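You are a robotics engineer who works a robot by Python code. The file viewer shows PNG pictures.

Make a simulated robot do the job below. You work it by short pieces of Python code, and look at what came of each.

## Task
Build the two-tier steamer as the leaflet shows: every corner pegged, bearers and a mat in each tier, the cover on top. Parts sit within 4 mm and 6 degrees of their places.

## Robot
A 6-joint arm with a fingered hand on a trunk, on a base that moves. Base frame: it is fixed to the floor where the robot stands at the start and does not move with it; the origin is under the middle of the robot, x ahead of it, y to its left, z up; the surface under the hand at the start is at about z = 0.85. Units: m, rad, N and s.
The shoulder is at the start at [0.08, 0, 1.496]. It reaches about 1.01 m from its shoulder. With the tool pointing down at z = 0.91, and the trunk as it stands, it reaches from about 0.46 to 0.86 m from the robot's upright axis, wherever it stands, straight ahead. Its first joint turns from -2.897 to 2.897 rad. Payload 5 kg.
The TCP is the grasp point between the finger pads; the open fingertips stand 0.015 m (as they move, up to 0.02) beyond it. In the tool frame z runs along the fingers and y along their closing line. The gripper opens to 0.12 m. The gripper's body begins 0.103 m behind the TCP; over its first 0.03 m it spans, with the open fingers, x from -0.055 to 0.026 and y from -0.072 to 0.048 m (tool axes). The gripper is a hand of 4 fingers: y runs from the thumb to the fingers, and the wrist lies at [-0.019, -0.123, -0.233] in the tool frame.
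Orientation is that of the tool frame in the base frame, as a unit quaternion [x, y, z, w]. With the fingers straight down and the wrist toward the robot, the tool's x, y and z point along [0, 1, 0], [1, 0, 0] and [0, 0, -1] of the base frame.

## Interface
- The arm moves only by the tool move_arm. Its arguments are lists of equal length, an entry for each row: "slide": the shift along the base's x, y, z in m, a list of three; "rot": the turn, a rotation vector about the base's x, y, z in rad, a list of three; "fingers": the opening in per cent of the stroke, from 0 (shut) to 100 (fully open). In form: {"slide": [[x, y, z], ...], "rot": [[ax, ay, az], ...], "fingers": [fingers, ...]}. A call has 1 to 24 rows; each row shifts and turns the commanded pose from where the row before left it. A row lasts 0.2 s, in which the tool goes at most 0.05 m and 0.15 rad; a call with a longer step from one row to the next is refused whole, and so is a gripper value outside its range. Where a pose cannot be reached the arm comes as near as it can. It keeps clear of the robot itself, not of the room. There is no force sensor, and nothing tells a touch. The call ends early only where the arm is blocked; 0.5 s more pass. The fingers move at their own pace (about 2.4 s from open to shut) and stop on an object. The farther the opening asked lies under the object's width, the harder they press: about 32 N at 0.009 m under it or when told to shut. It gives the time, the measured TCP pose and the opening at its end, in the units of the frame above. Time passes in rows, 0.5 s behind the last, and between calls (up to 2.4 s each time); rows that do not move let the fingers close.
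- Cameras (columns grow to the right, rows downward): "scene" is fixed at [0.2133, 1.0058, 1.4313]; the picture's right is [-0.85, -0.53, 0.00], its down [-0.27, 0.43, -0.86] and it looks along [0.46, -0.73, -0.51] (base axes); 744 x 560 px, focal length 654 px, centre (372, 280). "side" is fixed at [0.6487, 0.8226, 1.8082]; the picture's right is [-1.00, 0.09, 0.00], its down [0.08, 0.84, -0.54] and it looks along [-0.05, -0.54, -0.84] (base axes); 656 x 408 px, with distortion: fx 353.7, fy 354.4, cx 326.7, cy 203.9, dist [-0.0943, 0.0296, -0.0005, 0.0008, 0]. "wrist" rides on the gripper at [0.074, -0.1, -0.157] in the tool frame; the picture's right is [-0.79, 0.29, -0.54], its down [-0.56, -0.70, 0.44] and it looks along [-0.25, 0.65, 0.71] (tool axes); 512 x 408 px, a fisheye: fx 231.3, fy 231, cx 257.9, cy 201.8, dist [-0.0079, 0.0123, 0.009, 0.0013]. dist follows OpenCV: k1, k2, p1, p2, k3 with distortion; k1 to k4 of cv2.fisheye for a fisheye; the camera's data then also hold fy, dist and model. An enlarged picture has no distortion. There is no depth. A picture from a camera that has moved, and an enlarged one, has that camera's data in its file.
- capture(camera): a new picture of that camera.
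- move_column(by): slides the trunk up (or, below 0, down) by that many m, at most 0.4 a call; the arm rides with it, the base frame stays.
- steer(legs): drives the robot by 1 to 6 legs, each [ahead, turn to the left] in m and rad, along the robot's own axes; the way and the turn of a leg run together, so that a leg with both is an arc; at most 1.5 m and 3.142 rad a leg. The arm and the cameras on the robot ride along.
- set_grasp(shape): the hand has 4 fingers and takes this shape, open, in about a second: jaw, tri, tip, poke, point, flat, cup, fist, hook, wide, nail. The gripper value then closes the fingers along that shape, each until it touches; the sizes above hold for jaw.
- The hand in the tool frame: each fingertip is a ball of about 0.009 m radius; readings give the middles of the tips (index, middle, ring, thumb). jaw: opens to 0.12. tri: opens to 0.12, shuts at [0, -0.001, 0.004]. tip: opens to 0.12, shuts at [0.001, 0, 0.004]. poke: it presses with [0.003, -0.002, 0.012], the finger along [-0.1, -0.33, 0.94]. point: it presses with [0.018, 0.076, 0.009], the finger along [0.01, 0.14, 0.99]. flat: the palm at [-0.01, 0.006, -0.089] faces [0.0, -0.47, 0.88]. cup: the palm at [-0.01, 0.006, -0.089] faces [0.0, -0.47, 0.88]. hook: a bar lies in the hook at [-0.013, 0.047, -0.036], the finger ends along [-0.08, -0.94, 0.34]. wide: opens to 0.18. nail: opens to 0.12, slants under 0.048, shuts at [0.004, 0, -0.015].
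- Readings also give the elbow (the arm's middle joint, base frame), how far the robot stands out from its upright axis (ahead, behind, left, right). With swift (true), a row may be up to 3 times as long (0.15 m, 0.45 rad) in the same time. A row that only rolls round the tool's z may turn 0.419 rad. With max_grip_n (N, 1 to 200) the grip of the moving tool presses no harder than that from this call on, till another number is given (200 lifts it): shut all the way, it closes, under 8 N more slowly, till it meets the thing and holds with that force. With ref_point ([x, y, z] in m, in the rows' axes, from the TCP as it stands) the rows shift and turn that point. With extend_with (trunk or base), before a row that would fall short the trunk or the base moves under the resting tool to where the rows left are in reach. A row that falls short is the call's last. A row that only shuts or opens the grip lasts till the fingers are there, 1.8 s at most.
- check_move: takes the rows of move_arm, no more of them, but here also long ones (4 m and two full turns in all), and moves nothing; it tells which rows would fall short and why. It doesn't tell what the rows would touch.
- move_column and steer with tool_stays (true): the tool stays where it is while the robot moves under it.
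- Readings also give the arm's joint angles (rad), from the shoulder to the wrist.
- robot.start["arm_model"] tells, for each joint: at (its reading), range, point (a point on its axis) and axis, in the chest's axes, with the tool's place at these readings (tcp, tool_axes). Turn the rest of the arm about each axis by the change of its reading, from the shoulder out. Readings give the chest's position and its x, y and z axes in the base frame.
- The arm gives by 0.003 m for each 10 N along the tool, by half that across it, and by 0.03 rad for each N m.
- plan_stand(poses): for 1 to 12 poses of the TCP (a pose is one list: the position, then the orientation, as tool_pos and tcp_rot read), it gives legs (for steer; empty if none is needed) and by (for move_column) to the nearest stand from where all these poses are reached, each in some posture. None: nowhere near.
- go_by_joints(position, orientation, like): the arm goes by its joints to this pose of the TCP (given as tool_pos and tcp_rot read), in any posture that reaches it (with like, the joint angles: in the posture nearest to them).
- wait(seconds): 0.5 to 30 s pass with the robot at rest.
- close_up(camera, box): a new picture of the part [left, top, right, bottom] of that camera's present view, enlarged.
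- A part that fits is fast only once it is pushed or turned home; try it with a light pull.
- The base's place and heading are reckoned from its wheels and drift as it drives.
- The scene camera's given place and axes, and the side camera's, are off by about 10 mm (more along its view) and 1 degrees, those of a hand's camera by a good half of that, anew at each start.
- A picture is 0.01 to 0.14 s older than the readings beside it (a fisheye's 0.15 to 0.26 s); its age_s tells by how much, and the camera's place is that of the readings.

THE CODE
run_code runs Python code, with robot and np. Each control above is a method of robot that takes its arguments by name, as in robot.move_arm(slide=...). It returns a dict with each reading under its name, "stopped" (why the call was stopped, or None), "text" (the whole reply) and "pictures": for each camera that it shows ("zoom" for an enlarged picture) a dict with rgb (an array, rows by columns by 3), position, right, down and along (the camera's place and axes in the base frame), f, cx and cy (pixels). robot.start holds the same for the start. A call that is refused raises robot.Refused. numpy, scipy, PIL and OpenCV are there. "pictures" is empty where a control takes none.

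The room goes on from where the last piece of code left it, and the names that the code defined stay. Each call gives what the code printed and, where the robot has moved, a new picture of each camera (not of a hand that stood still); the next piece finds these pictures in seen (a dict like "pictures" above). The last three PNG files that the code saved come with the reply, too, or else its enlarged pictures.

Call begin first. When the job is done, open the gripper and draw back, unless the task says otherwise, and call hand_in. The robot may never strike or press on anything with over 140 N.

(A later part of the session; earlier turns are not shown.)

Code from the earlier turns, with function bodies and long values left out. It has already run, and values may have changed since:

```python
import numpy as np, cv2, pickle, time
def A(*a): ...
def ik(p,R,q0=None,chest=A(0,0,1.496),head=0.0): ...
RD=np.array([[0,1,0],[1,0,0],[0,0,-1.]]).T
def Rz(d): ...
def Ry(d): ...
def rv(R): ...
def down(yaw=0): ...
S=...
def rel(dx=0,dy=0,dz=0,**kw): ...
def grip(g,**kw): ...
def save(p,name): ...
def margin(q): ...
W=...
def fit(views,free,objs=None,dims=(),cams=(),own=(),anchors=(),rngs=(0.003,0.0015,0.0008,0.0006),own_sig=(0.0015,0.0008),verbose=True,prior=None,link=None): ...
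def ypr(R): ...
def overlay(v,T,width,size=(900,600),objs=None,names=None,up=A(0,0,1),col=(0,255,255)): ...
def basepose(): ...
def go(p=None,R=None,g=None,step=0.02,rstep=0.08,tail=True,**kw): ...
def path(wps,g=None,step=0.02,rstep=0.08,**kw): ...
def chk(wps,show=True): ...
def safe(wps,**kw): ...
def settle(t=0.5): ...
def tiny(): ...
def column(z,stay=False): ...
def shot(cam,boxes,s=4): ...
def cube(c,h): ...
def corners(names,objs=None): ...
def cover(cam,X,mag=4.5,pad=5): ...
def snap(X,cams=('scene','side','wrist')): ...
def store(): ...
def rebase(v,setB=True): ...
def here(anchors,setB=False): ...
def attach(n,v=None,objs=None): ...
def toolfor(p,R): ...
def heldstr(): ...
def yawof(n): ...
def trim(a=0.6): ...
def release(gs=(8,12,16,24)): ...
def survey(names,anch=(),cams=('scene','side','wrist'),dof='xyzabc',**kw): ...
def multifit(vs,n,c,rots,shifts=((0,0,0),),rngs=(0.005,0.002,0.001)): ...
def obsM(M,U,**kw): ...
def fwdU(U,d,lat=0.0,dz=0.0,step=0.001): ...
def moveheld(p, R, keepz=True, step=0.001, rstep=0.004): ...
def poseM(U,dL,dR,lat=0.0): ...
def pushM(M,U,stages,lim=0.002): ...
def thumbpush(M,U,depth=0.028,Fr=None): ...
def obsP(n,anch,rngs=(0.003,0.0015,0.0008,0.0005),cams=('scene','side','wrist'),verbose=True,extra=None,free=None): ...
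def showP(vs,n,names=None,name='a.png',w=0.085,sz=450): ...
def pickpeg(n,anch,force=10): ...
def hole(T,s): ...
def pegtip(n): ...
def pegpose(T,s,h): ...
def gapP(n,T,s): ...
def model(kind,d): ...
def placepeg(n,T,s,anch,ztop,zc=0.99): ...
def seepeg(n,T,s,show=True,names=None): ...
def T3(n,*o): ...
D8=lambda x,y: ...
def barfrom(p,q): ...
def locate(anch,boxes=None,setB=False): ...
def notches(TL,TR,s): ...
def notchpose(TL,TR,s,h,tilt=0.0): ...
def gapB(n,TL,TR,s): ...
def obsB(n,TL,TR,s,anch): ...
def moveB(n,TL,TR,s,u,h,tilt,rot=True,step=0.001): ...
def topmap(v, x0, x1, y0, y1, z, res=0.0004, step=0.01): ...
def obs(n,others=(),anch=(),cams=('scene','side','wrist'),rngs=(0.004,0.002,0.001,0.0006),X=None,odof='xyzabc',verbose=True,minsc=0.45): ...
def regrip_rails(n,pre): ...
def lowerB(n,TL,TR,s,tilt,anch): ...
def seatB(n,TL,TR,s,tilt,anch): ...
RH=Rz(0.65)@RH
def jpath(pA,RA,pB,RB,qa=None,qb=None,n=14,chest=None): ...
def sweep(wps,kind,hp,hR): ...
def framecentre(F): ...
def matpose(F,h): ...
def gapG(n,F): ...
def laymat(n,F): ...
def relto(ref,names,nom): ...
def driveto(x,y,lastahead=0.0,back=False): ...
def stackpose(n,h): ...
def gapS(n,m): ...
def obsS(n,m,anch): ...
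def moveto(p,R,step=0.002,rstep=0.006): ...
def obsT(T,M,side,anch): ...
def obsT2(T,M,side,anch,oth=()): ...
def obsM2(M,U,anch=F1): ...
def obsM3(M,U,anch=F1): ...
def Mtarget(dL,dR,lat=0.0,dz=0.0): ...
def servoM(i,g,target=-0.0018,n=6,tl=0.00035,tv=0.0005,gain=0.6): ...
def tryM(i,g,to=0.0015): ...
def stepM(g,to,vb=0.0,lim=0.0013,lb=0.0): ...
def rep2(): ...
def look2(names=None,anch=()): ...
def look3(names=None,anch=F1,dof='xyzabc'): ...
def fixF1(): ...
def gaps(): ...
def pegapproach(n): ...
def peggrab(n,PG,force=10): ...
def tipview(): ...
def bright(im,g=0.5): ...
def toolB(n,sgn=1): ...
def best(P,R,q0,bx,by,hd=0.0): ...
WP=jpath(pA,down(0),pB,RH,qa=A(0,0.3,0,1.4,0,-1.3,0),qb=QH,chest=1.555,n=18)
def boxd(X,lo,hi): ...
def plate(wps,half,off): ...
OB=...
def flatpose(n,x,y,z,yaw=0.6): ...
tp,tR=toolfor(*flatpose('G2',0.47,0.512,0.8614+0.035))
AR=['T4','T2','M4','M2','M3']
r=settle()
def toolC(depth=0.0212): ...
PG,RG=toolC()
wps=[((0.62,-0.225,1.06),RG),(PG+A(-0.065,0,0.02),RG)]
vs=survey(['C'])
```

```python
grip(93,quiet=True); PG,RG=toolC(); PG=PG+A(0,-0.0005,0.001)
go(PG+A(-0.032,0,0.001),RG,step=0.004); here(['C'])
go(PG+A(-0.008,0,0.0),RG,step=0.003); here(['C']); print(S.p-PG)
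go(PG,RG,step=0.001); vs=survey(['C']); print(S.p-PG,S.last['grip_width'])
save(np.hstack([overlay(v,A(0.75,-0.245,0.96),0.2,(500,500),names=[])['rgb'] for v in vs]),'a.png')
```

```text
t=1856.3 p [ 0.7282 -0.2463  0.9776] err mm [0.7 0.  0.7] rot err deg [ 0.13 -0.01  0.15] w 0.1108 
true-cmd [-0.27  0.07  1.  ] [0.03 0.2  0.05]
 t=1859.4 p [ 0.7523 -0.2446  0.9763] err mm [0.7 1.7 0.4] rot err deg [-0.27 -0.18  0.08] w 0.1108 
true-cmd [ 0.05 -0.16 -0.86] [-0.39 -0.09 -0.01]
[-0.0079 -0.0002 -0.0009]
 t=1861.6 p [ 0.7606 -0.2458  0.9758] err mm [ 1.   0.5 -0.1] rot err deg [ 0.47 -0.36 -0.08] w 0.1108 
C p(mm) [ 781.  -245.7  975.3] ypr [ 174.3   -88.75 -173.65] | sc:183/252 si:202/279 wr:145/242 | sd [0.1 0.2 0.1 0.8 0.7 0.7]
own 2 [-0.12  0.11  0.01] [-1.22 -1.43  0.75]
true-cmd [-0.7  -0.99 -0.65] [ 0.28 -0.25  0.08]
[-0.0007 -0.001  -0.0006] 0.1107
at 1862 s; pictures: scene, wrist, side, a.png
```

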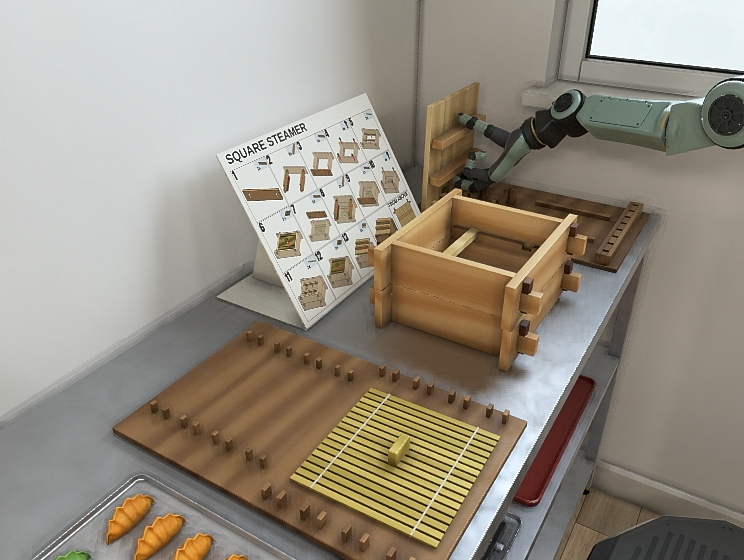

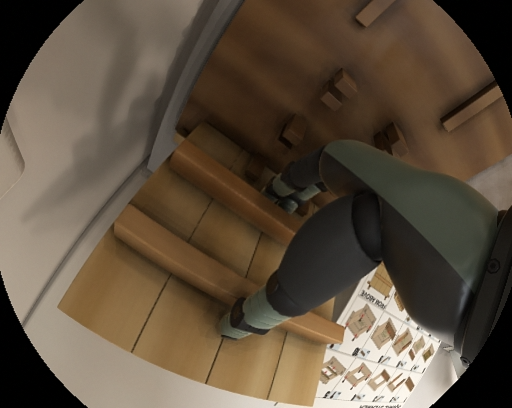

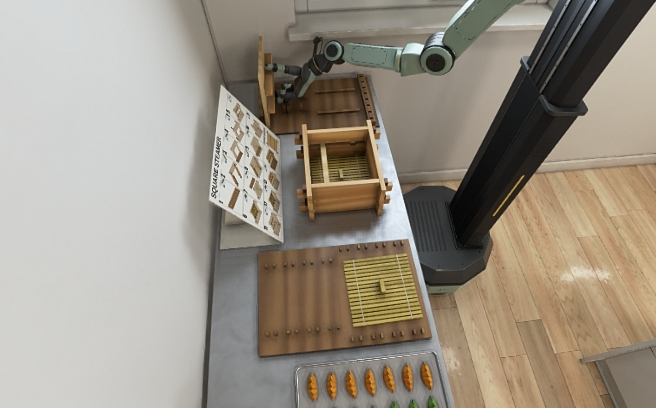

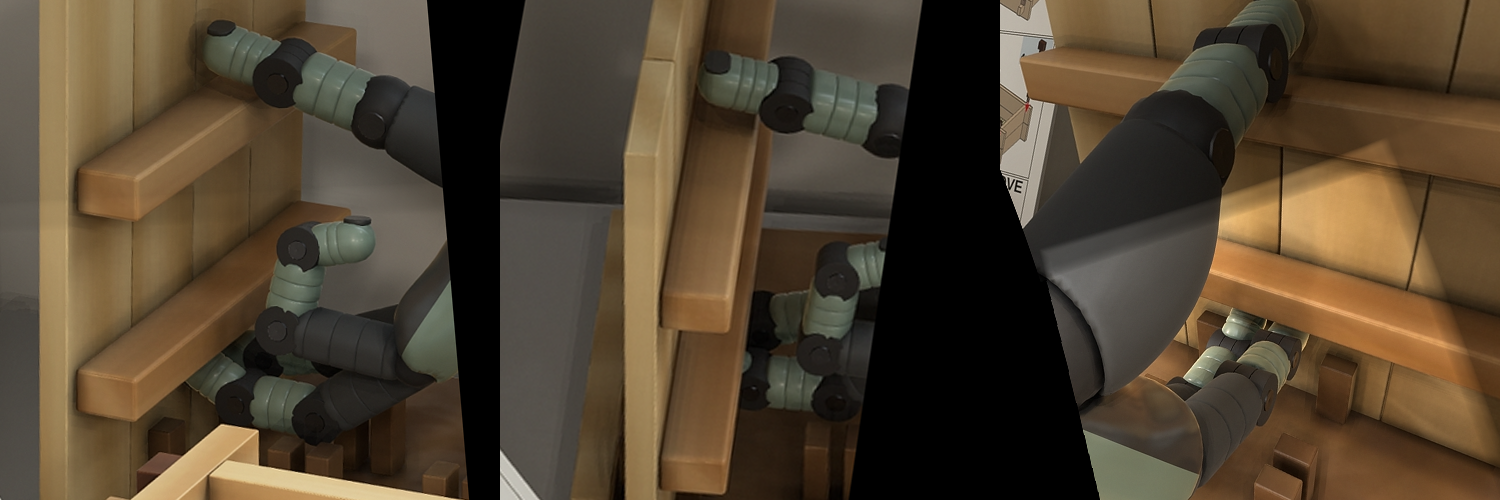

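```python
grip(0,max_grip_n=30,quiet=True); r=settle(1.0); print(r['grip_width'],r['fingertips']); attach('C'); print(heldstr())
vs=obs('C',minsc=0.3)
rel(dz=0.012,step=0.002); r=settle(1.5); print(r['grip_width'],r['fingertips'])
vs=obs('C',minsc=0.3); print(S.held[1],np.round(S.held[2],3))
save(np.hstack([overlay(v,A(0.75,-0.245,0.97),0.2,(500,500),names=[])['rgb'] for v in vs]),'a.png')
```

```text
0.0926 [[0.0109, 0.0561, 0.0047], [-0.0112, 0.0549, 0.0052], [-0.0332, -0.0052, -0.077], [-0.0007, -0.0544, 0.0051]]
C in tool [-1.3  0.5 22.2], rot [-0.32  0.06 -0.32]
C p(mm) [ 780.9 -245.6  975.4] ypr [ 174.31  -88.75 -173.7 ] | sc:184/256 si:204/281 wr:143/241 | sd [0.1 0.2 0.1 0.8 0.6 0.6]
own 2 [-0.1   0.11 -0.02] [-1.26 -1.17  0.8 ]
C in tool [-1.2  0.3 22. ], rot [-0.3   0.02 -0.37] | true-cmd [ 0.03  0.17 -0.11] [ 0.05  0.01 -0.06]
 t=1867.2 p [ 0.7613 -0.2464  0.9867] err mm [ 2.5  0.8 -0.5] rot err deg [ 0.14  0.18 -0.1 ] w 0.0926 
0.0926 [[0.0109, 0.0561, 0.0047], [-0.011, 0.0561, 0.0048], [-0.0335, -0.0046, -0.0776], [-0.0007, -0.0544, 0.0051]]
C p(mm) [ 782.  -245.6  986.6] ypr [ 170.2   -89.13 -169.6 ] | sc:183/267 si:208/282 wr:137/245 | sd [0.1 0.2 0.1 0.8 0.6 0.6]
own 2 [-0.06  0.07  0.04] [-1.32 -2.31  0.56]
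C in tool [-1.1  0.5 22. ], rot [-0.46 -0.   -0.27] | true-cmd [ 1.17  0.4  -0.63] [-0.07  0.23 -0.1 ]
[-0.0011  0.0005  0.022 ] [[-0.005 -1.    -0.   ]
 [-1.     0.005 -0.008]
 [ 0.008 -0.    -1.   ]]
at 1869 s; pictures: scene, wrist, side, a.png
```

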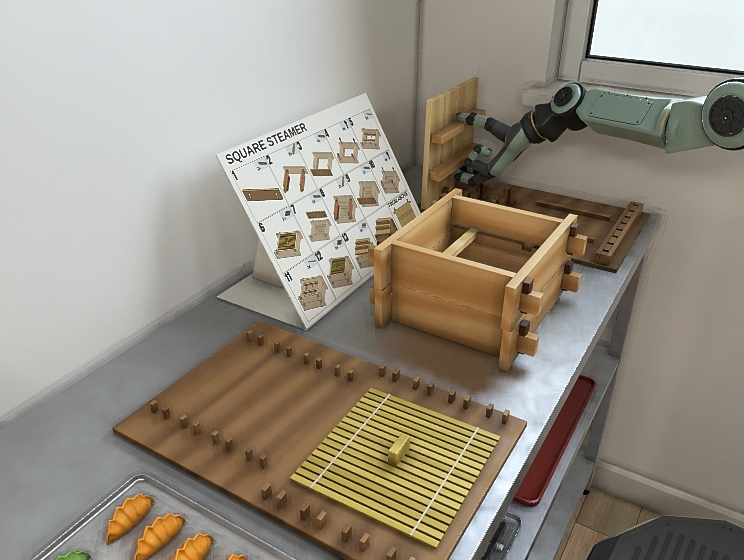

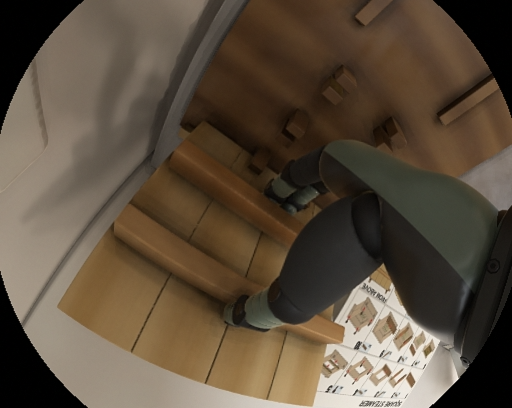

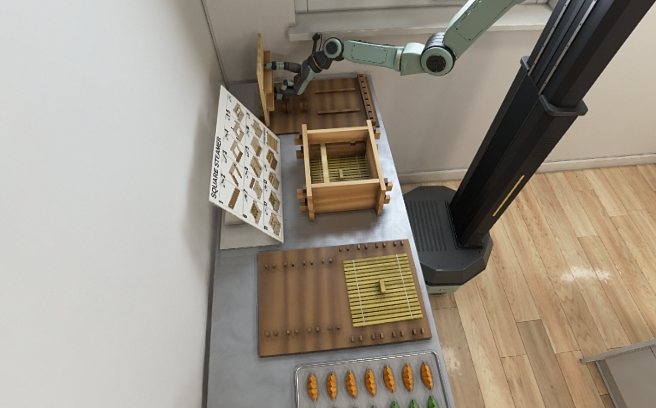

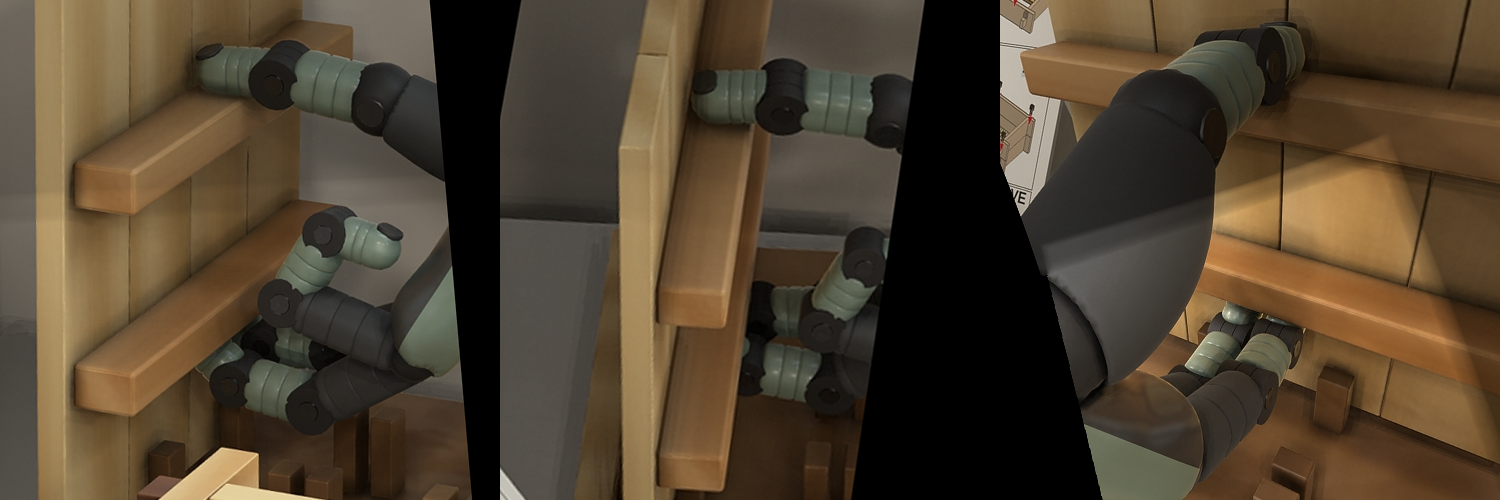

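```python
rel(dz=0.036,step=0.003)
wps=[((0.725,-0.215,1.06),RG),((0.62,-0.16,1.14),RH),WP[-1]]
back=WP[::-1]
assert chk(wps+back[1:])
safe(wps,step=0.01,rstep=0.04)
h0=(S.held[1].copy(),S.held[2].copy())
def slip():
    vs=obs('C',minsc=0.25,verbose=False); d=(S.held[1]-h0[0])*1000; a=np.degrees(rv(S.held[2]@h0[1].T)); print('slip',np.round(d,1),np.round(a,2),S.last['grip_width']); return max(np.abs(d).max(),np.abs(a).max())
for seg in (back[1:7],back[7:13],back[13:]):
    if slip()>3: break
    path(seg,step=0.012,rstep=0.045)
slip(); tiny()
```

```text
t=1872.4 p [ 0.7616 -0.245   1.0242] err mm [2.7 2.2 1. ] rot err deg [ 0.14  0.06 -0.21] w 0.0926 
every row is in reach
 t=1879.4 p [ 0.591  -0.1382  1.1669] err mm [1.  1.8 1.9] rot err deg [-0.06 -0.06 -0.33] w 0.0928 
slip [0.2 0.  0.5] [ 0.19  0.69 -0.15] 0.0928
 t=1886.7 p [ 0.5951 -0.1064  1.1676] err mm [ 1.8  0.3 -0.7] rot err deg [-0.01 -0.14 -0.16] w 0.0928 
slip [-0.4 -0.1  0.4] [0.19 0.17 0.03] 0.0928
 t=1894.0 p [ 0.5994 -0.0728  1.1706] err mm [ 2.7  0.6 -1.1] rot err deg [ 0.39 -0.26 -0.04] w 0.0925 
slip [-0.5 -0.3  0.4] [0.18 0.01 0.06] 0.0925
 t=1901.2 p [ 0.6035 -0.0385  1.1732] err mm [ 3.5  1.5 -1.8] rot err deg [ 0.4  -0.08 -0.3 ] w 0.0925 
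slip [ 0.1 -0.5  0.5] [0.31 0.59 0.04] 0.0925
at 1902 s; pictures: scene, wrist, side, t.png
```

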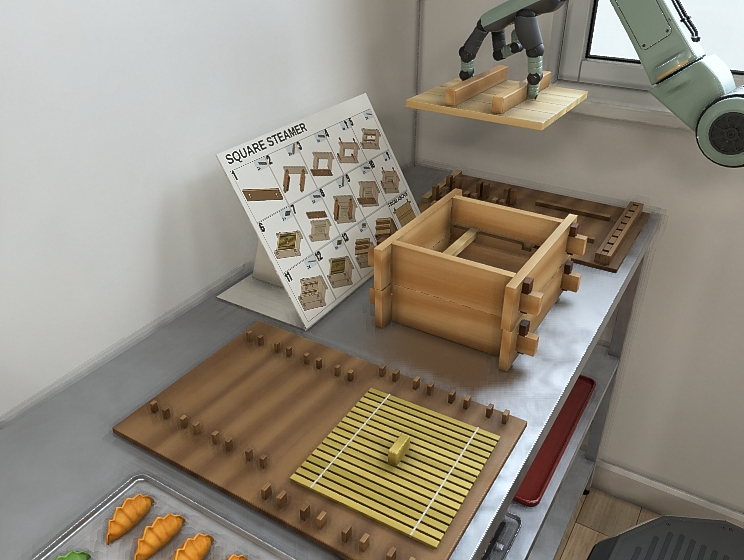

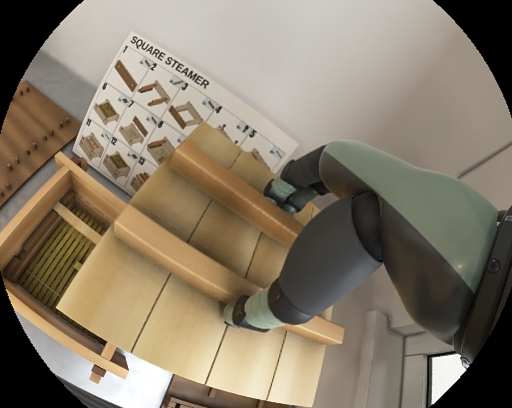

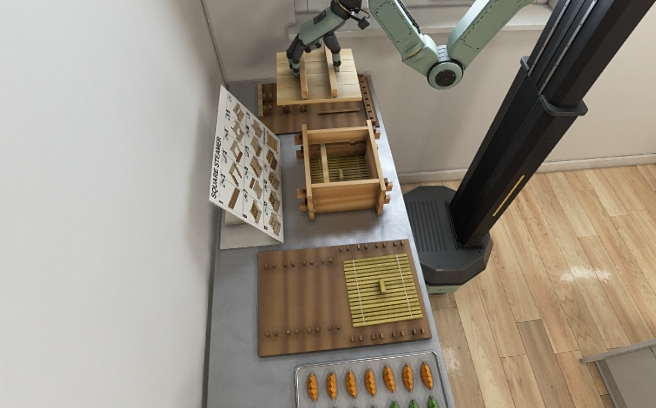

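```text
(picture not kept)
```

```python
c,h=basepose()
tp,tR=toolfor(*flatpose('C',0.693,0.515,0.880)); print(tp,ypr(tR))
for zc in (1.28,1.32,1.36,1.40,1.44):
    for P in (tp,tp+A(0,0,0.08),A(0.60,0.45,1.05)):
        q,e=ik(P,tR,A(-0.8,0.8,0,1.0,-0.4,-1.3,0.7),A(c[0],c[1],zc),h)
        az=h-q[0]; sh=A(c[0]+0.08*np.cos(h),c[1]+0.08*np.sin(h),zc); el=sh+0.406*A(np.sin(q[1])*np.cos(az),np.sin(q[1])*np.sin(az),-np.cos(q[1]))
        wr=P+tR@A(-0.019,-0.123,-0.233); L=el+np.linspace(0,1,20)[:,None]*(wr-el)
        print(zc,np.round(P,3),np.round(q,2),'%.4f %.2f'%(e,margin(q)),'elbow',np.round(el,2),'clear %.3f'%boxd(L,*OB['steamer']))
vs=snap(corners(['B3']),('scene','side')); 
multifit(vs,'B3',W['B3'][1],[(0,0,a) for a in (0,-2,2,-4,4)]); fit(vs,{'B3':'xyzabc'},rngs=(0.003,0.0015,0.0008))
vp=snap(cube(A(0.79,-0.27,0.88),(0.07,0.15,0.03)),('scene','side'))
save(bright(np.hstack([overlay(v,A(0.80,-0.27,0.87),0.26,(600,700),names=['B3'])['rgb'] for v in vp]),0.65),'a.png')
save(bright(np.vstack([topmap(v,0.74,0.86,-0.41,-0.16,0.894,res=0.0003,step=0.01) for v in vp]),0.6),'b.png')
```

```text
[0.693  0.5162 0.9026] [  90.3691    0.5933 -179.8421]
1.28 [0.693 0.516 0.903] [-0.86  0.95  0.    0.92 -0.45 -1.4   0.75] 0.0000 0.60 elbow [0.32 0.24 1.04] clear 0.080
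1.28 [0.693 0.516 0.983] [-0.86  1.02  0.    1.01 -0.44 -1.55  0.68] 0.0000 0.46 elbow [0.33 0.25 1.07] clear 0.103
1.28 [0.6  0.45 1.05] [-0.89  0.86  0.    1.6  -0.5  -1.95  0.51] 0.0000 0.06 elbow [0.29 0.23 1.01] clear 0.101
1.32 [0.693 0.516 0.903] [-0.86  0.92  0.    0.85 -0.46 -1.32  0.79] 0.0000 0.69 elbow [0.31 0.24 1.08] clear 0.105
1.32 [0.693 0.516 0.983] [-0.86  0.98  0.    0.98 -0.45 -1.48  0.71] 0.0000 0.53 elbow [0.32 0.25 1.09] clear 0.127
1.32 [0.6  0.45 1.05] [-0.89  0.79  0.    1.6  -0.48 -1.89  0.54] 0.0000 0.12 elbow [0.28 0.22 1.03] clear 0.120
1.36 [0.693 0.516 0.903] [-0.86  0.92  0.    0.74 -0.47 -1.22  0.85] 0.0000 0.71 elbow [0.31 0.24 1.11] clear 0.134
1.36 [0.693 0.516 0.983] [-0.86  0.95  0.    0.92 -0.45 -1.4   0.75] 0.0000 0.60 elbow [0.32 0.24 1.12] clear 0.153
1.36 [0.6  0.45 1.05] [-0.89  0.73  0.    1.58 -0.47 -1.82  0.58] 0.0000 0.19 elbow [0.27 0.21 1.06] clear 0.141
1.4 [0.693 0.516 0.903] [-0.86  0.94  0.    0.58 -0.5  -1.1   0.92] 0.0000 0.55 elbow [0.32 0.24 1.16] clear 0.168
1.4 [0.693 0.516 0.983] [-0.86  0.92  0.    0.85 -0.46 -1.32  0.79] 0.0000 0.69 elbow [0.31 0.24 1.16] clear 0.181
1.4 [0.6  0.45 1.05] [-0.89  0.67  0.    1.56 -0.47 -1.74  0.62] 0.0000 0.27 elbow [0.26 0.19 1.08] clear 0.164
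1.44 [0.693 0.516 0.903] [-0.86  1.06  0.    0.21 -0.59 -0.88  1.08] 0.0018 0.17 elbow [0.34 0.26 1.24] clear 0.224
1.44 [0.693 0.516 0.983] [-0.86  0.92  0.    0.74 -0.47 -1.22  0.85] 0.0000 0.71 elbow [0.31 0.24 1.19] clear 0.212
1.44 [0.6  0.45 1.05] [-0.89  0.63  0.    1.51 -0.46 -1.66  0.66] 0.0000 0.34 elbow [0.25 0.18 1.11] clear 0.188
multifit 0.59
B3 p(mm) [ 813.4 -284.7  865.1] ypr [92.27  0.12 -1.53] | sc:48/87 si:51/89 | sd [0.1 0.4 0.2 1.9 7.9 1.5]
at 1903 s; pictures: scene, wrist, side, a.png, b.png
```

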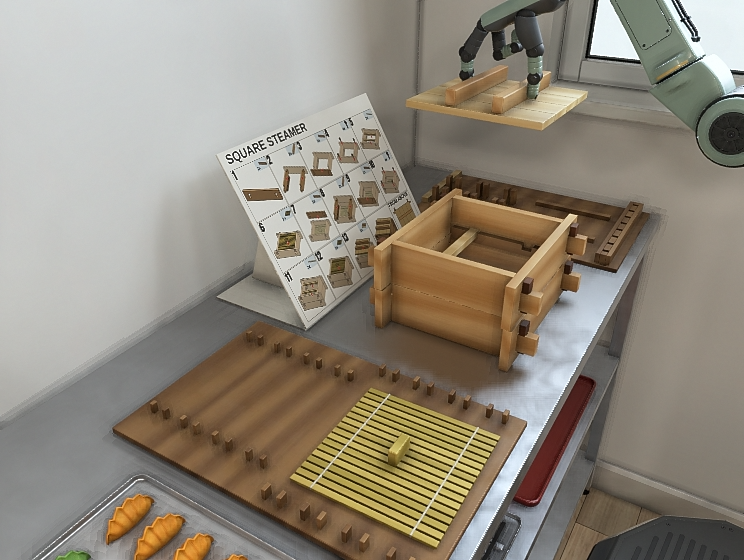

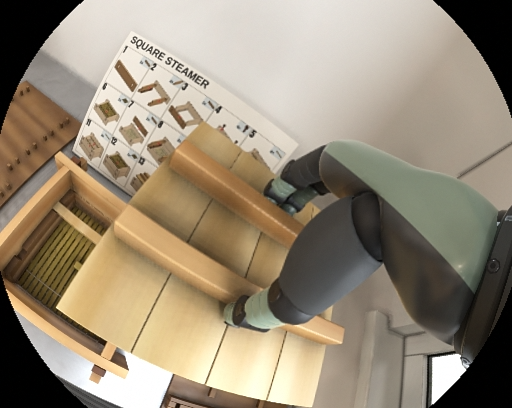

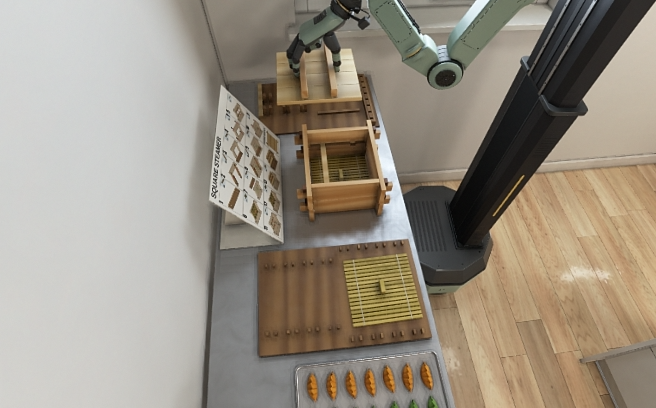

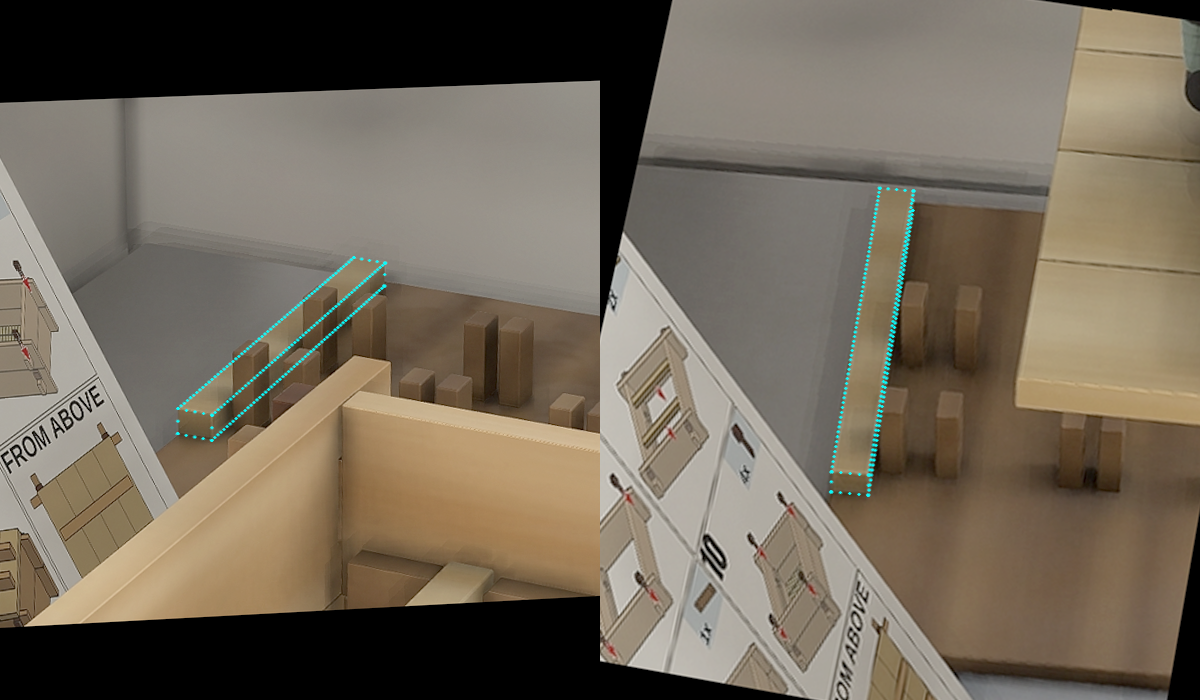

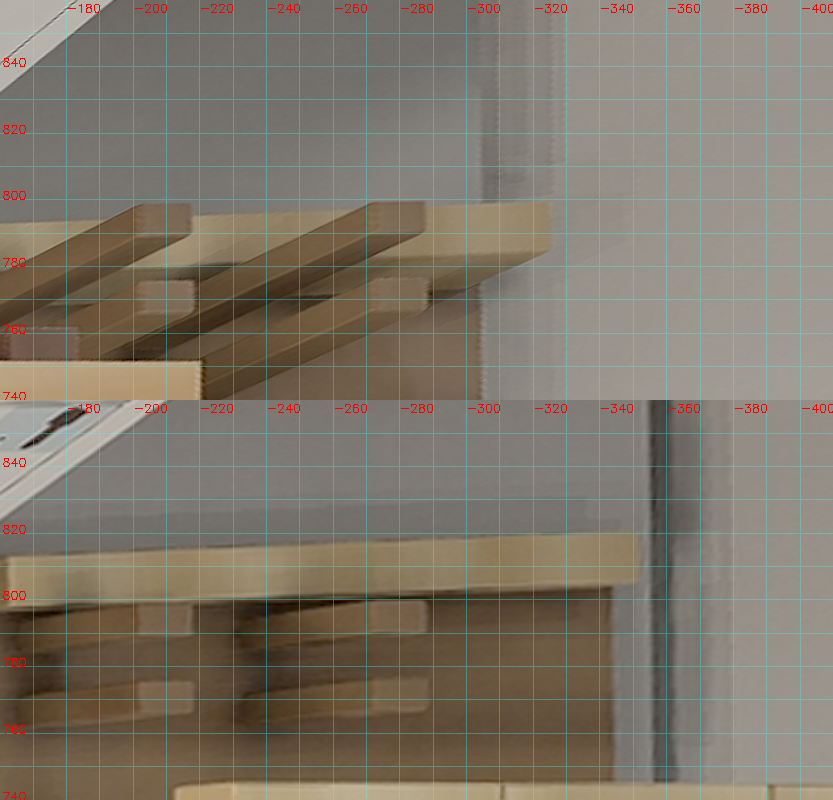

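```python
wps=[((0.58,0.20,1.12),tR),((0.60,0.47,1.07),tR),((0.63,0.51,1.02),tR)]
assert chk(wps); safe(wps,step=0.012)
column(1.39,stay=True)
wps=[((0.693,0.515,0.99),tR),(tp+A(0,0,0.035),tR)]
assert chk(wps+[(tp,tR)]); safe(wps,step=0.008)
vs=obs('C',anch=['G2','T4','M3','M1','T2'],minsc=0.25); slip_=(S.held[1]-h0[0])*1000; print(slip_); tiny()
```

```text
every row is in reach
 t=1915.7 p [0.6288 0.5115 1.0188] err mm [-1.2  1.5 -1.2] rot err deg [0.44 0.33 0.14] w 0.0925 
column 1.390 t=1918.8 p [0.629  0.5118 1.0192] err mm [-1.   1.8 -0.8] rot err deg [0.44 0.33 0.14] w 0.0925 
every row is in reach
 t=1923.2 p [0.6923 0.5173 0.9391] err mm [-0.7  1.1  1.5] rot err deg [0.44 0.33 0.14] w 0.0925 
C p(mm) [690.3 516.6 914.8] ypr [-179.25   -0.32   -0.49] | sc:258/304 si:104/218 wr:148/244 | sd [0.1 0.1 0.1 0.8 0.7 0.5]
own 2 [-0.05  0.03  0.03] [-1.18 -0.44 -0.48]
C in tool [-1.   0.1 22.8], rot [-0.04  0.69 -0.3 ] | true-cmd [-2.63  1.38  0.02] [0.39 0.21 0.08]
[ 0.1174 -0.4963  0.7431]
at 1924 s; pictures: scene, wrist, side, t.png
```

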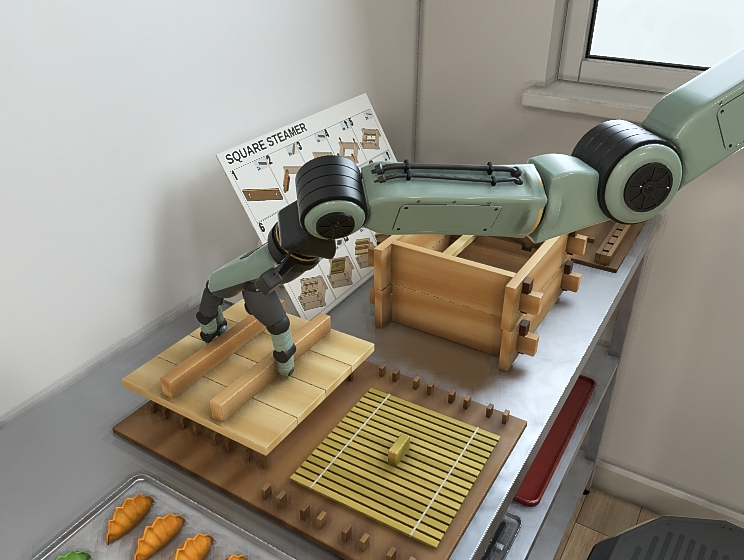

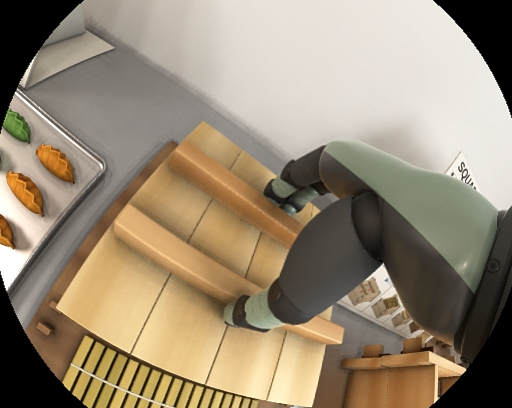

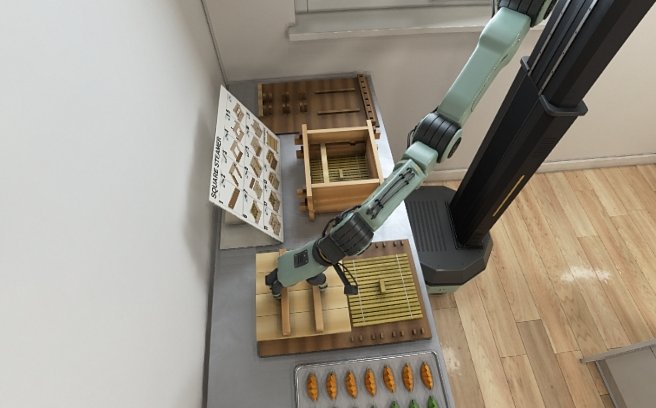

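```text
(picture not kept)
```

```python
AC=['G2','T4','M3','M1','T2']
trim(1.0); go(*toolfor(*flatpose('C',0.696,0.515,0.884)),step=0.003,rstep=0.005)
vs=obs('C',anch=AC,minsc=0.25)
go(S.p+A(0,0,0.880-W['C'][1][2]-0.0005),step=0.001,tail=False)
vs=obs('C',anch=AC,minsc=0.25)
assert W['C'][1][2]<0.8812
release((76,82,95)); rel(dz=0.03,step=0.003,tail=False); rel(dz=0.06,step=0.01)
vs=survey(['C'],anch=AC); store(); tiny()
```

```text
t=1926.8 p [0.6975 0.517  0.9054] err mm [ 1.5  0.8 -1.4] rot err deg [0.05 0.13 0.2 ] w 0.0924 
C p(mm) [696.4 515.5 883.3] ypr [-179.24   -0.09   -0.09] | sc:247/307 si:95/212 wr:161/242 | sd [0.1 0.1 0.1 0.8 0.8 0.6]
own 2 [-0.11 -0.07  0.08] [-1.9   0.03  0.29]
C in tool [-0.9 -0.  22.8], rot [-0.04  0.78 -0.25] | true-cmd [ 0.5   0.5  -0.68] [0.   0.1  0.21]
 t=1928.1 p [0.6975 0.515  0.9038] err mm [ 1.6 -1.2  0.8] rot err deg [ 0.05 -0.03  0.2 ] w 0.0924 
C p(mm) [696.6 514.5 881. ] ypr [-179.28   -0.01   -0.05] | sc:251/307 si:100/212 wr:156/244 | sd [0.1 0.1 0.1 0.8 0.8 0.6]
own 2 [-0.1  -0.03  0.03] [-1.34 -0.01 -0.75]
C in tool [-0.9  0.  22.8], rot [-0.06  0.74 -0.26] | true-cmd [ 0.67 -0.53  0.82] [-0.01  0.03  0.16]
open 0.1127 [[0.0111, 0.0663, 0.0054], [-0.0112, 0.0665, 0.0051], [-0.0331, -0.0083, -0.0661], [-0.0002, -0.0664, 0.0033]]
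 t=1933.9 p [0.6974 0.5178 0.9332] err mm [1.4 1.6 0.2] rot err deg [ 0.05 -0.03  0.2 ] w 0.1127 
 t=1936.8 p [0.6959 0.5168 0.9943] err mm [-0.1  0.5  1.3] rot err deg [0.05 0.13 0.2 ] w 0.1127 
C p(mm) [695.3 514.9 881.3] ypr [-179.28   -0.06   -0.06] | sc:269/314 si:120/211 wr:146/239 | sd [0.1 0.1 0.1 0.8 0.7 0.6]
own 2 [-0.02  0.03  0.01] [-1.06 -0.11 -0.16]
true-cmd [-0.59  0.6   0.79] [0.05 0.1  0.19]
at 1937 s; pictures: scene, wrist, side, t.png
```

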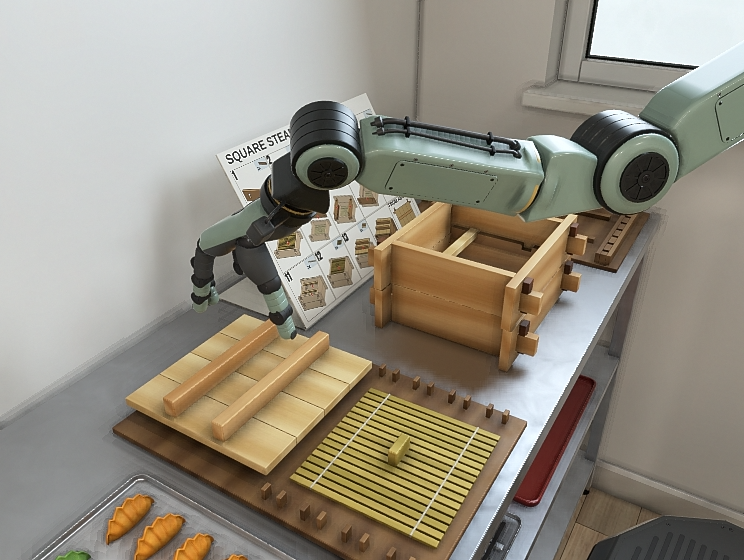

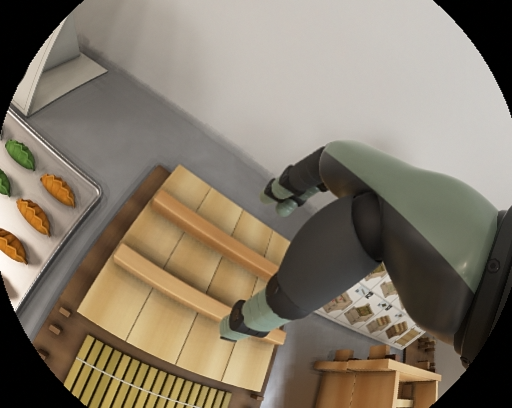

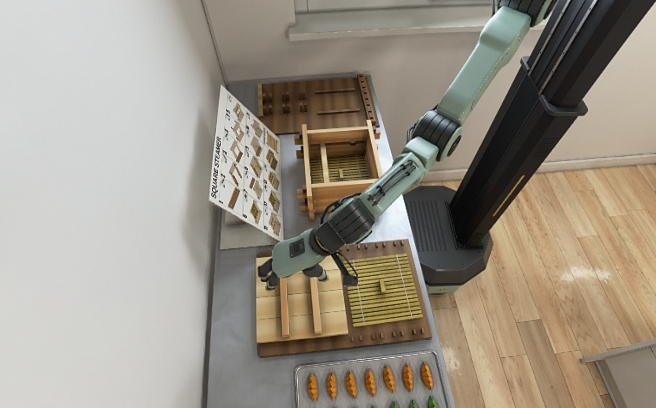

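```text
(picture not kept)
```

```python
grip(22,quiet=True)
safe([((0.65,0.47,1.04),down(0))]); column(1.48,stay=True)
safe([((0.63,0.13,1.07),down(0)),((0.68,-0.21,1.02),down(2))])
c,h=basepose(); yB=-0.247; k,p,R=W['B3']; ax=R[:,0]*np.sign(R[1,0]); pg=p+ax*(yB-p[1])/ax[1]; print(pg)
for tl in (0,-5):
  RG=Rz(yawof('B3')%180-90)@Ry(tl)@RD
  for zc in (1.22,1.26,1.30,1.34):
    for P in (A(pg[0],pg[1],0.872),A(pg[0],pg[1],0.93),A(0.74,-0.23,0.97)):
        q,e=ik(P,RG,A(0.4,0.8,0,1.0,0.3,-1.3,-0.3),A(c[0],c[1],zc),h)
        az=h-q[0]; sh=A(c[0]+0.08*np.cos(h),c[1]+0.08*np.sin(h),zc); el=sh+0.406*A(np.sin(q[1])*np.cos(az),np.sin(q[1])*np.sin(az),-np.cos(q[1]))
        wr=P+RG@A(-0.019,-0.123,-0.233); L=np.r_[el+np.linspace(0,1,20)[:,None]*(wr-el),el+np.linspace(0,1,20)[:,None]*(sh-el)]
        print(tl,zc,np.round(P,3),np.round(q,2),'%.4f %.2f'%(e,margin(q)),'elbow',np.round(el,2),'clear %.3f'%boxd(L,*OB['steamer']))
```

```text
t=1943.1 p [0.6517 0.4703 1.0401] err mm [1.7 0.3 0.1] rot err deg [-0.41 -0.24  0.02] w 0.025 
column 1.481 t=1945.1 p [0.6514 0.4688 1.0394] err mm [ 1.4 -1.2 -0.6] rot err deg [-0.41 -0.24  0.02] w 0.025 
 t=1954.1 p [ 0.682  -0.2098  1.0203] err mm [2.  0.2 0.3] rot err deg [-0.24 -0.25 -0.28] w 0.025 
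[ 0.8119 -0.247   0.8651]
0 1.22 [ 0.812 -0.247  0.872] [ 0.36  0.9   0.    1.11  0.28 -1.42 -0.43] 0.0000 0.59 elbow [ 0.37 -0.12  0.97] clear 0.116
0 1.22 [ 0.812 -0.247  0.93 ] [ 0.36  0.96  0.    1.15  0.28 -1.53 -0.4 ] 0.0000 0.48 elbow [ 0.39 -0.13  0.99] clear 0.118
0 1.22 [ 0.74 -0.23  0.97] [ 0.39  0.86  0.    1.53  0.3  -1.79 -0.34] 0.0000 0.22 elbow [ 0.36 -0.13  0.95] clear 0.123
0 1.26 [ 0.812 -0.247  0.872] [ 0.36  0.86  0.    1.06  0.29 -1.34 -0.45] 0.0000 0.67 elbow [ 0.36 -0.12  1.  ] clear 0.116
0 1.26 [ 0.812 -0.247  0.93 ] [ 0.36  0.92  0.    1.13  0.28 -1.46 -0.42] 0.0000 0.55 elbow [ 0.38 -0.13  1.01] clear 0.121
0 1.26 [ 0.74 -0.23  0.97] [ 0.39  0.79  0.    1.52  0.29 -1.72 -0.36] 0.0000 0.29 elbow [ 0.34 -0.12  0.98] clear 0.123
0 1.3 [ 0.812 -0.247  0.872] [ 0.36  0.84  0.    0.99  0.29 -1.25 -0.48] 0.0000 0.76 elbow [ 0.36 -0.12  1.03] clear 0.122
0 1.3 [ 0.812 -0.247  0.93 ] [ 0.36  0.88  0.    1.08  0.28 -1.38 -0.44] 0.0000 0.63 elbow [ 0.37 -0.12  1.04] clear 0.127
0 1.3 [ 0.74 -0.23  0.97] [ 0.39  0.74  0.    1.49  0.29 -1.64 -0.39] 0.0000 0.36 elbow [ 0.33 -0.11  1.  ] clear 0.124
0 1.34 [ 0.812 -0.247  0.872] [ 0.36  0.82  0.    0.9   0.31 -1.15 -0.52] 0.0000 0.86 elbow [ 0.36 -0.12  1.06] clear 0.137
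0 1.34 [ 0.812 -0.247  0.93 ] [ 0.36  0.85  0.    1.02  0.29 -1.29 -0.47] 0.0000 0.72 elbow [ 0.36 -0.12  1.07] clear 0.141
0 1.34 [ 0.74 -0.23  0.97] [ 0.39  0.69  0.    1.46  0.29 -1.56 -0.41] 0.0000 0.44 elbow [ 0.32 -0.11  1.03] clear 0.132
-5 1.22 [ 0.812 -0.247  0.872] [ 0.38  0.84  0.    1.2   0.32 -1.37 -0.44] 0.0000 0.63 elbow [ 0.36 -0.12  0.95] clear 0.120
-5 1.22 [ 0.812 -0.247  0.93 ] [ 0.38  0.9   0.    1.25  0.32 -1.48 -0.4 ] 0.0000 0.53 elbow [ 0.37 -0.13  0.97] clear 0.120
-5 1.22 [ 0.74 -0.23  0.97] [ 0.4   0.8   0.    1.6   0.34 -1.73 -0.34] 0.0000 0.28 elbow [ 0.35 -0.13  0.94] clear 0.127
-5 1.26 [ 0.812 -0.247  0.872] [ 0.38  0.8   0.    1.15  0.33 -1.29 -0.47] 0.0000 0.72 elbow [ 0.35 -0.12  0.98] clear 0.120
-5 1.26 [ 0.812 -0.247  0.93 ] [ 0.38  0.85  0.    1.22  0.32 -1.41 -0.43] 0.0000 0.60 elbow [ 0.36 -0.12  0.99] clear 0.120
-5 1.26 [ 0.74 -0.23  0.97] [ 0.4   0.74  0.    1.59  0.34 -1.66 -0.37] 0.0000 0.35 elbow [ 0.33 -0.12  0.96] clear 0.127
-5 1.3 [ 0.812 -0.247  0.872] [ 0.38  0.77  0.    1.08  0.34 -1.2  -0.5 ] 0.0000 0.81 elbow [ 0.34 -0.11  1.01] clear 0.121
-5 1.3 [ 0.812 -0.247  0.93 ] [ 0.38  0.81  0.    1.17  0.33 -1.33 -0.46] 0.0000 0.68 elbow [ 0.35 -0.12  1.02] clear 0.124
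-5 1.3 [ 0.74 -0.23  0.97] [ 0.4   0.69  0.    1.56  0.34 -1.58 -0.39] 0.0000 0.43 elbow [ 0.31 -0.11  0.99] clear 0.128
-5 1.34 [ 0.812 -0.247  0.872] [ 0.38  0.76  0.    0.99  0.36 -1.1  -0.54] 0.0000 0.90 elbow [ 0.34 -0.11  1.05] clear 0.132
-5 1.34 [ 0.812 -0.247  0.93 ] [ 0.38  0.78  0.    1.11  0.34 -1.24 -0.49] 0.0000 0.76 elbow [ 0.34 -0.12  1.05] clear 0.135
-5 1.34 [ 0.74 -0.23  0.97] [ 0.4   0.64  0.    1.52  0.34 -1.5  -0.42] 0.0000 0.51 elbow [ 0.3  -0.1   1.01] clear 0.135
at 1954 s; pictures: scene, wrist, side
```

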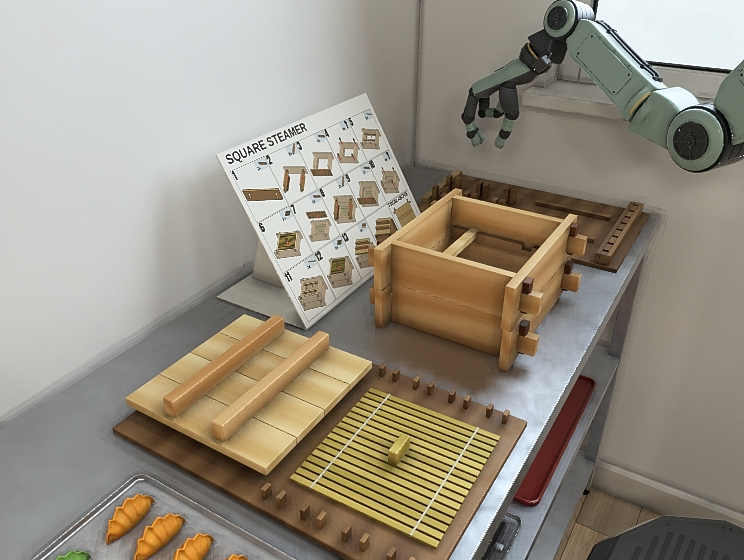

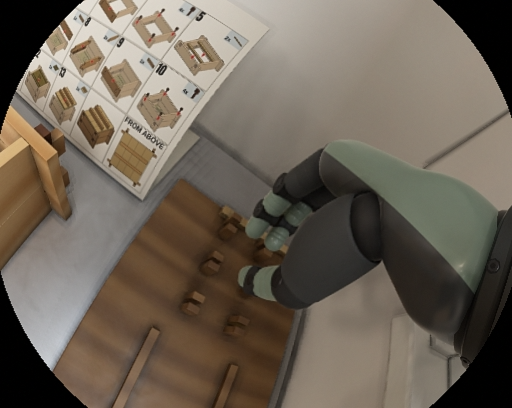

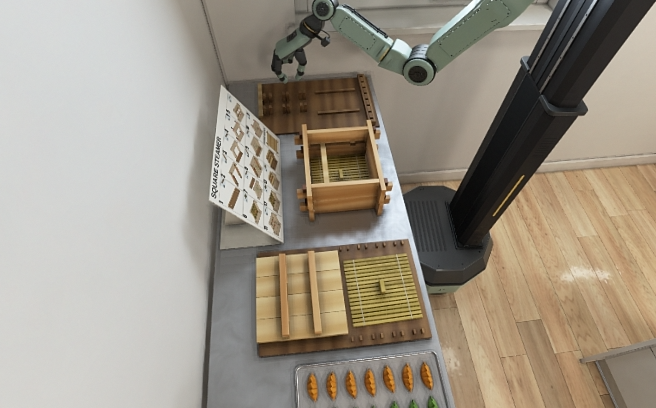

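```python
RG=Rz(yawof('B3')%180-90)@RD
safe([((0.73,-0.23,0.99),RG)]); column(1.34,stay=True)
safe([((pg[0],pg[1],0.935),RG)],step=0.01)
vs=snap(corners(['B3']),('scene','side')); settle(); v=shot('wrist',cover('wrist',corners(['B3']),2.6)+[[0,0,256,204],[0,100,256,304]],4); vs.append(v)
fit(vs,{'B3':'xyc'},anchors=['M3','M1','T1','T3','P6','P2'],own=[2],own_sig=(0.003,0.002),rngs=(0.004,0.002,0.001,0.0006)); rebase(v,False)
save(bright(np.hstack([overlay(v,A(pg[0],pg[1],0.88),0.22,(500,500),names=['B3'])['rgb'] for v in vs]),0.7),'a.png')
```

```text
t=1956.4 p [ 0.7321 -0.2295  0.9909] err mm [2.1 0.5 0.9] rot err deg [-0.24 -0.25 -0.54] w 0.025 
column 1.343 t=1959.0 p [ 0.732  -0.2296  0.9912] err mm [2.  0.4 1.2] rot err deg [-0.4  -0.25 -0.47] w 0.025 
 t=1962.5 p [ 0.8145 -0.247   0.935 ] err mm [2.6 0.  0. ] rot err deg [-0.24 -0.25 -0.47] w 0.025 
B3 p(mm) [ 813.4 -284.6  865.1] ypr [92.26  0.12 -1.53] | sc:47/87 si:43/68 wr:64/82 | sd [0.1 0.3 1.4]
own 2 [-0.05  0.02  0.06] [-1.44 -0.35 -0.37]
true-cmd [ 0.77 -0.19 -0.12] [-0.4  -0.24 -0.52]
at 1964 s; pictures: scene, wrist, side, a.png
```

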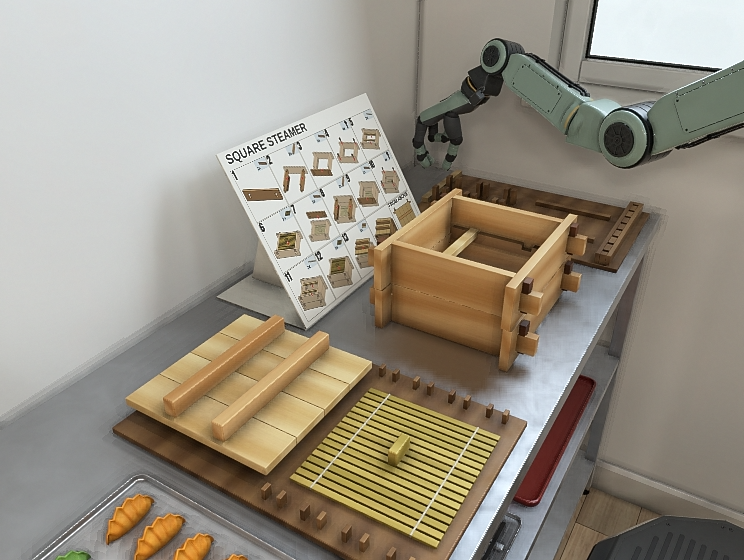

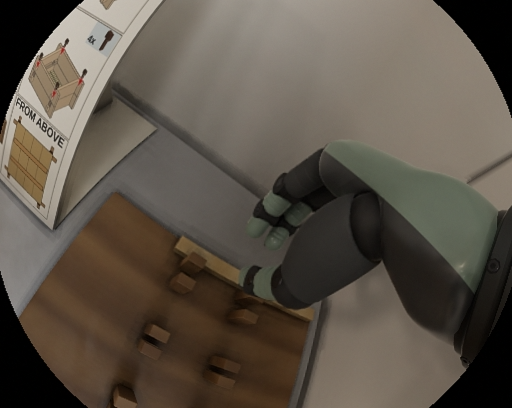

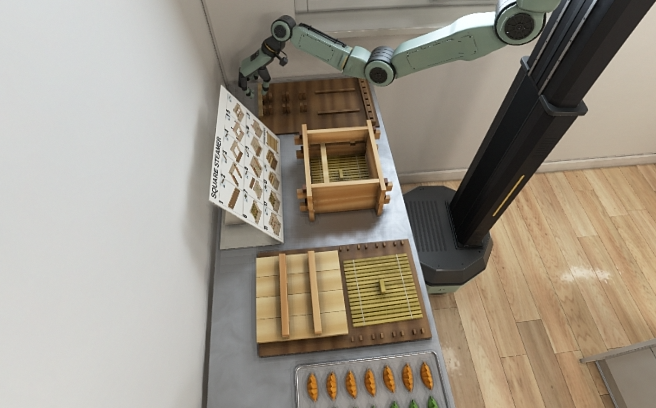

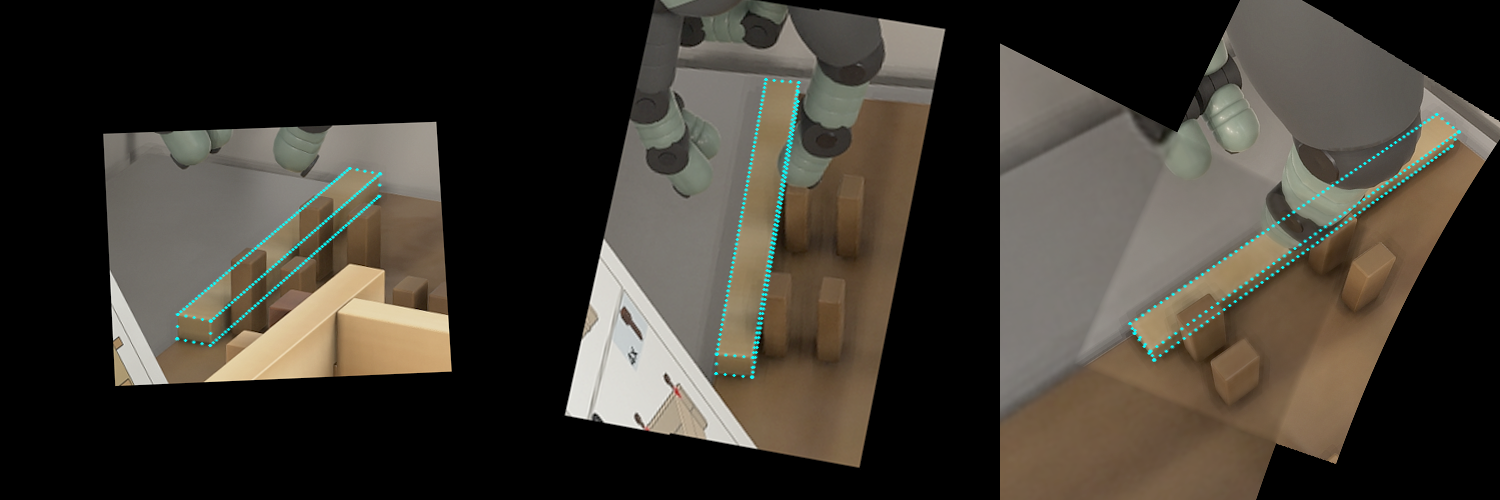

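```python
grip(24,quiet=True)
PG=A(pg[0]-0.0003,pg[1],0.8725)
go(PG+A(0,0,0.016),RG,step=0.004,rstep=0.01); here(['B3']); print(S.p-PG)
go(PG,RG,step=0.0015); here(['B3']); print(S.p-PG)
if S.p[2]-PG[2]>0.0008: go(PG,RG,step=0.001,tail=False)
grip(0,max_grip_n=12,quiet=True); r=settle(1.0); print(r['grip_width'],r['fingertips']); attach('B3')
rel(dz=0.008,step=0.001,tail=False); settle(1.0)
vs=obs('B3',minsc=0.3,rngs=(0.005,0.002,0.001,0.0006)); print(S.last['grip_width'])
save(bright(np.hstack([overlay(v,A(pg[0],pg[1]-0.02,0.88),0.22,(500,500),names=['B3'])['rgb'] for v in vs]),0.7),'a.png')
```

```text
t=1967.4 p [ 0.8135 -0.2484  0.8887] err mm [ 1.9 -1.4  0.2] rot err deg [ 0.16  0.   -0.06] w 0.0273 
true-cmd [-0.75 -0.49  0.86] [ 0.02 -0.   -0.03]
[-0.0007 -0.0005  0.0169]
 t=1970.8 p [ 0.8136 -0.2472  0.8741] err mm [ 2.  -0.2  1.6] rot err deg [ 0.16  0.16 -0.06] w 0.0283 
true-cmd [ 1.24 -0.41  0.74] [ 0.17  0.15 -0.03]
[ 0.0012 -0.0004  0.0007]
0.0054 [[0.0121, 0.0111, 0.005], [-0.0128, 0.0108, 0.0048], [-0.0336, -0.0047, -0.0777], [0.0002, -0.0191, 0.0044]]
 t=1975.9 p [ 0.8152 -0.2467  0.8804] err mm [ 2.4  0.7 -0.8] rot err deg [-0.01 -0.15  0.05] w 0.0056 
B3 p(mm) [ 811.  -285.3  869.9] ypr [91.96  0.33 -1.36] | sc:28/53 si:21/50 wr:54/79 | sd [0.2 0.6 0.3 2.3 8.3 1.8]
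own 2 [-0.02  0.04 -0.03] [-1.73 -1.27 -0.81]
B3 in tool [-37.2  -3.4  10.1], rot [-1.36 -0.48  0.35] | true-cmd [ 0.04 -0.61 -1.19] [-0.03 -0.14  0.08]
0.006
at 1977 s; pictures: scene, wrist, side, a.png
```

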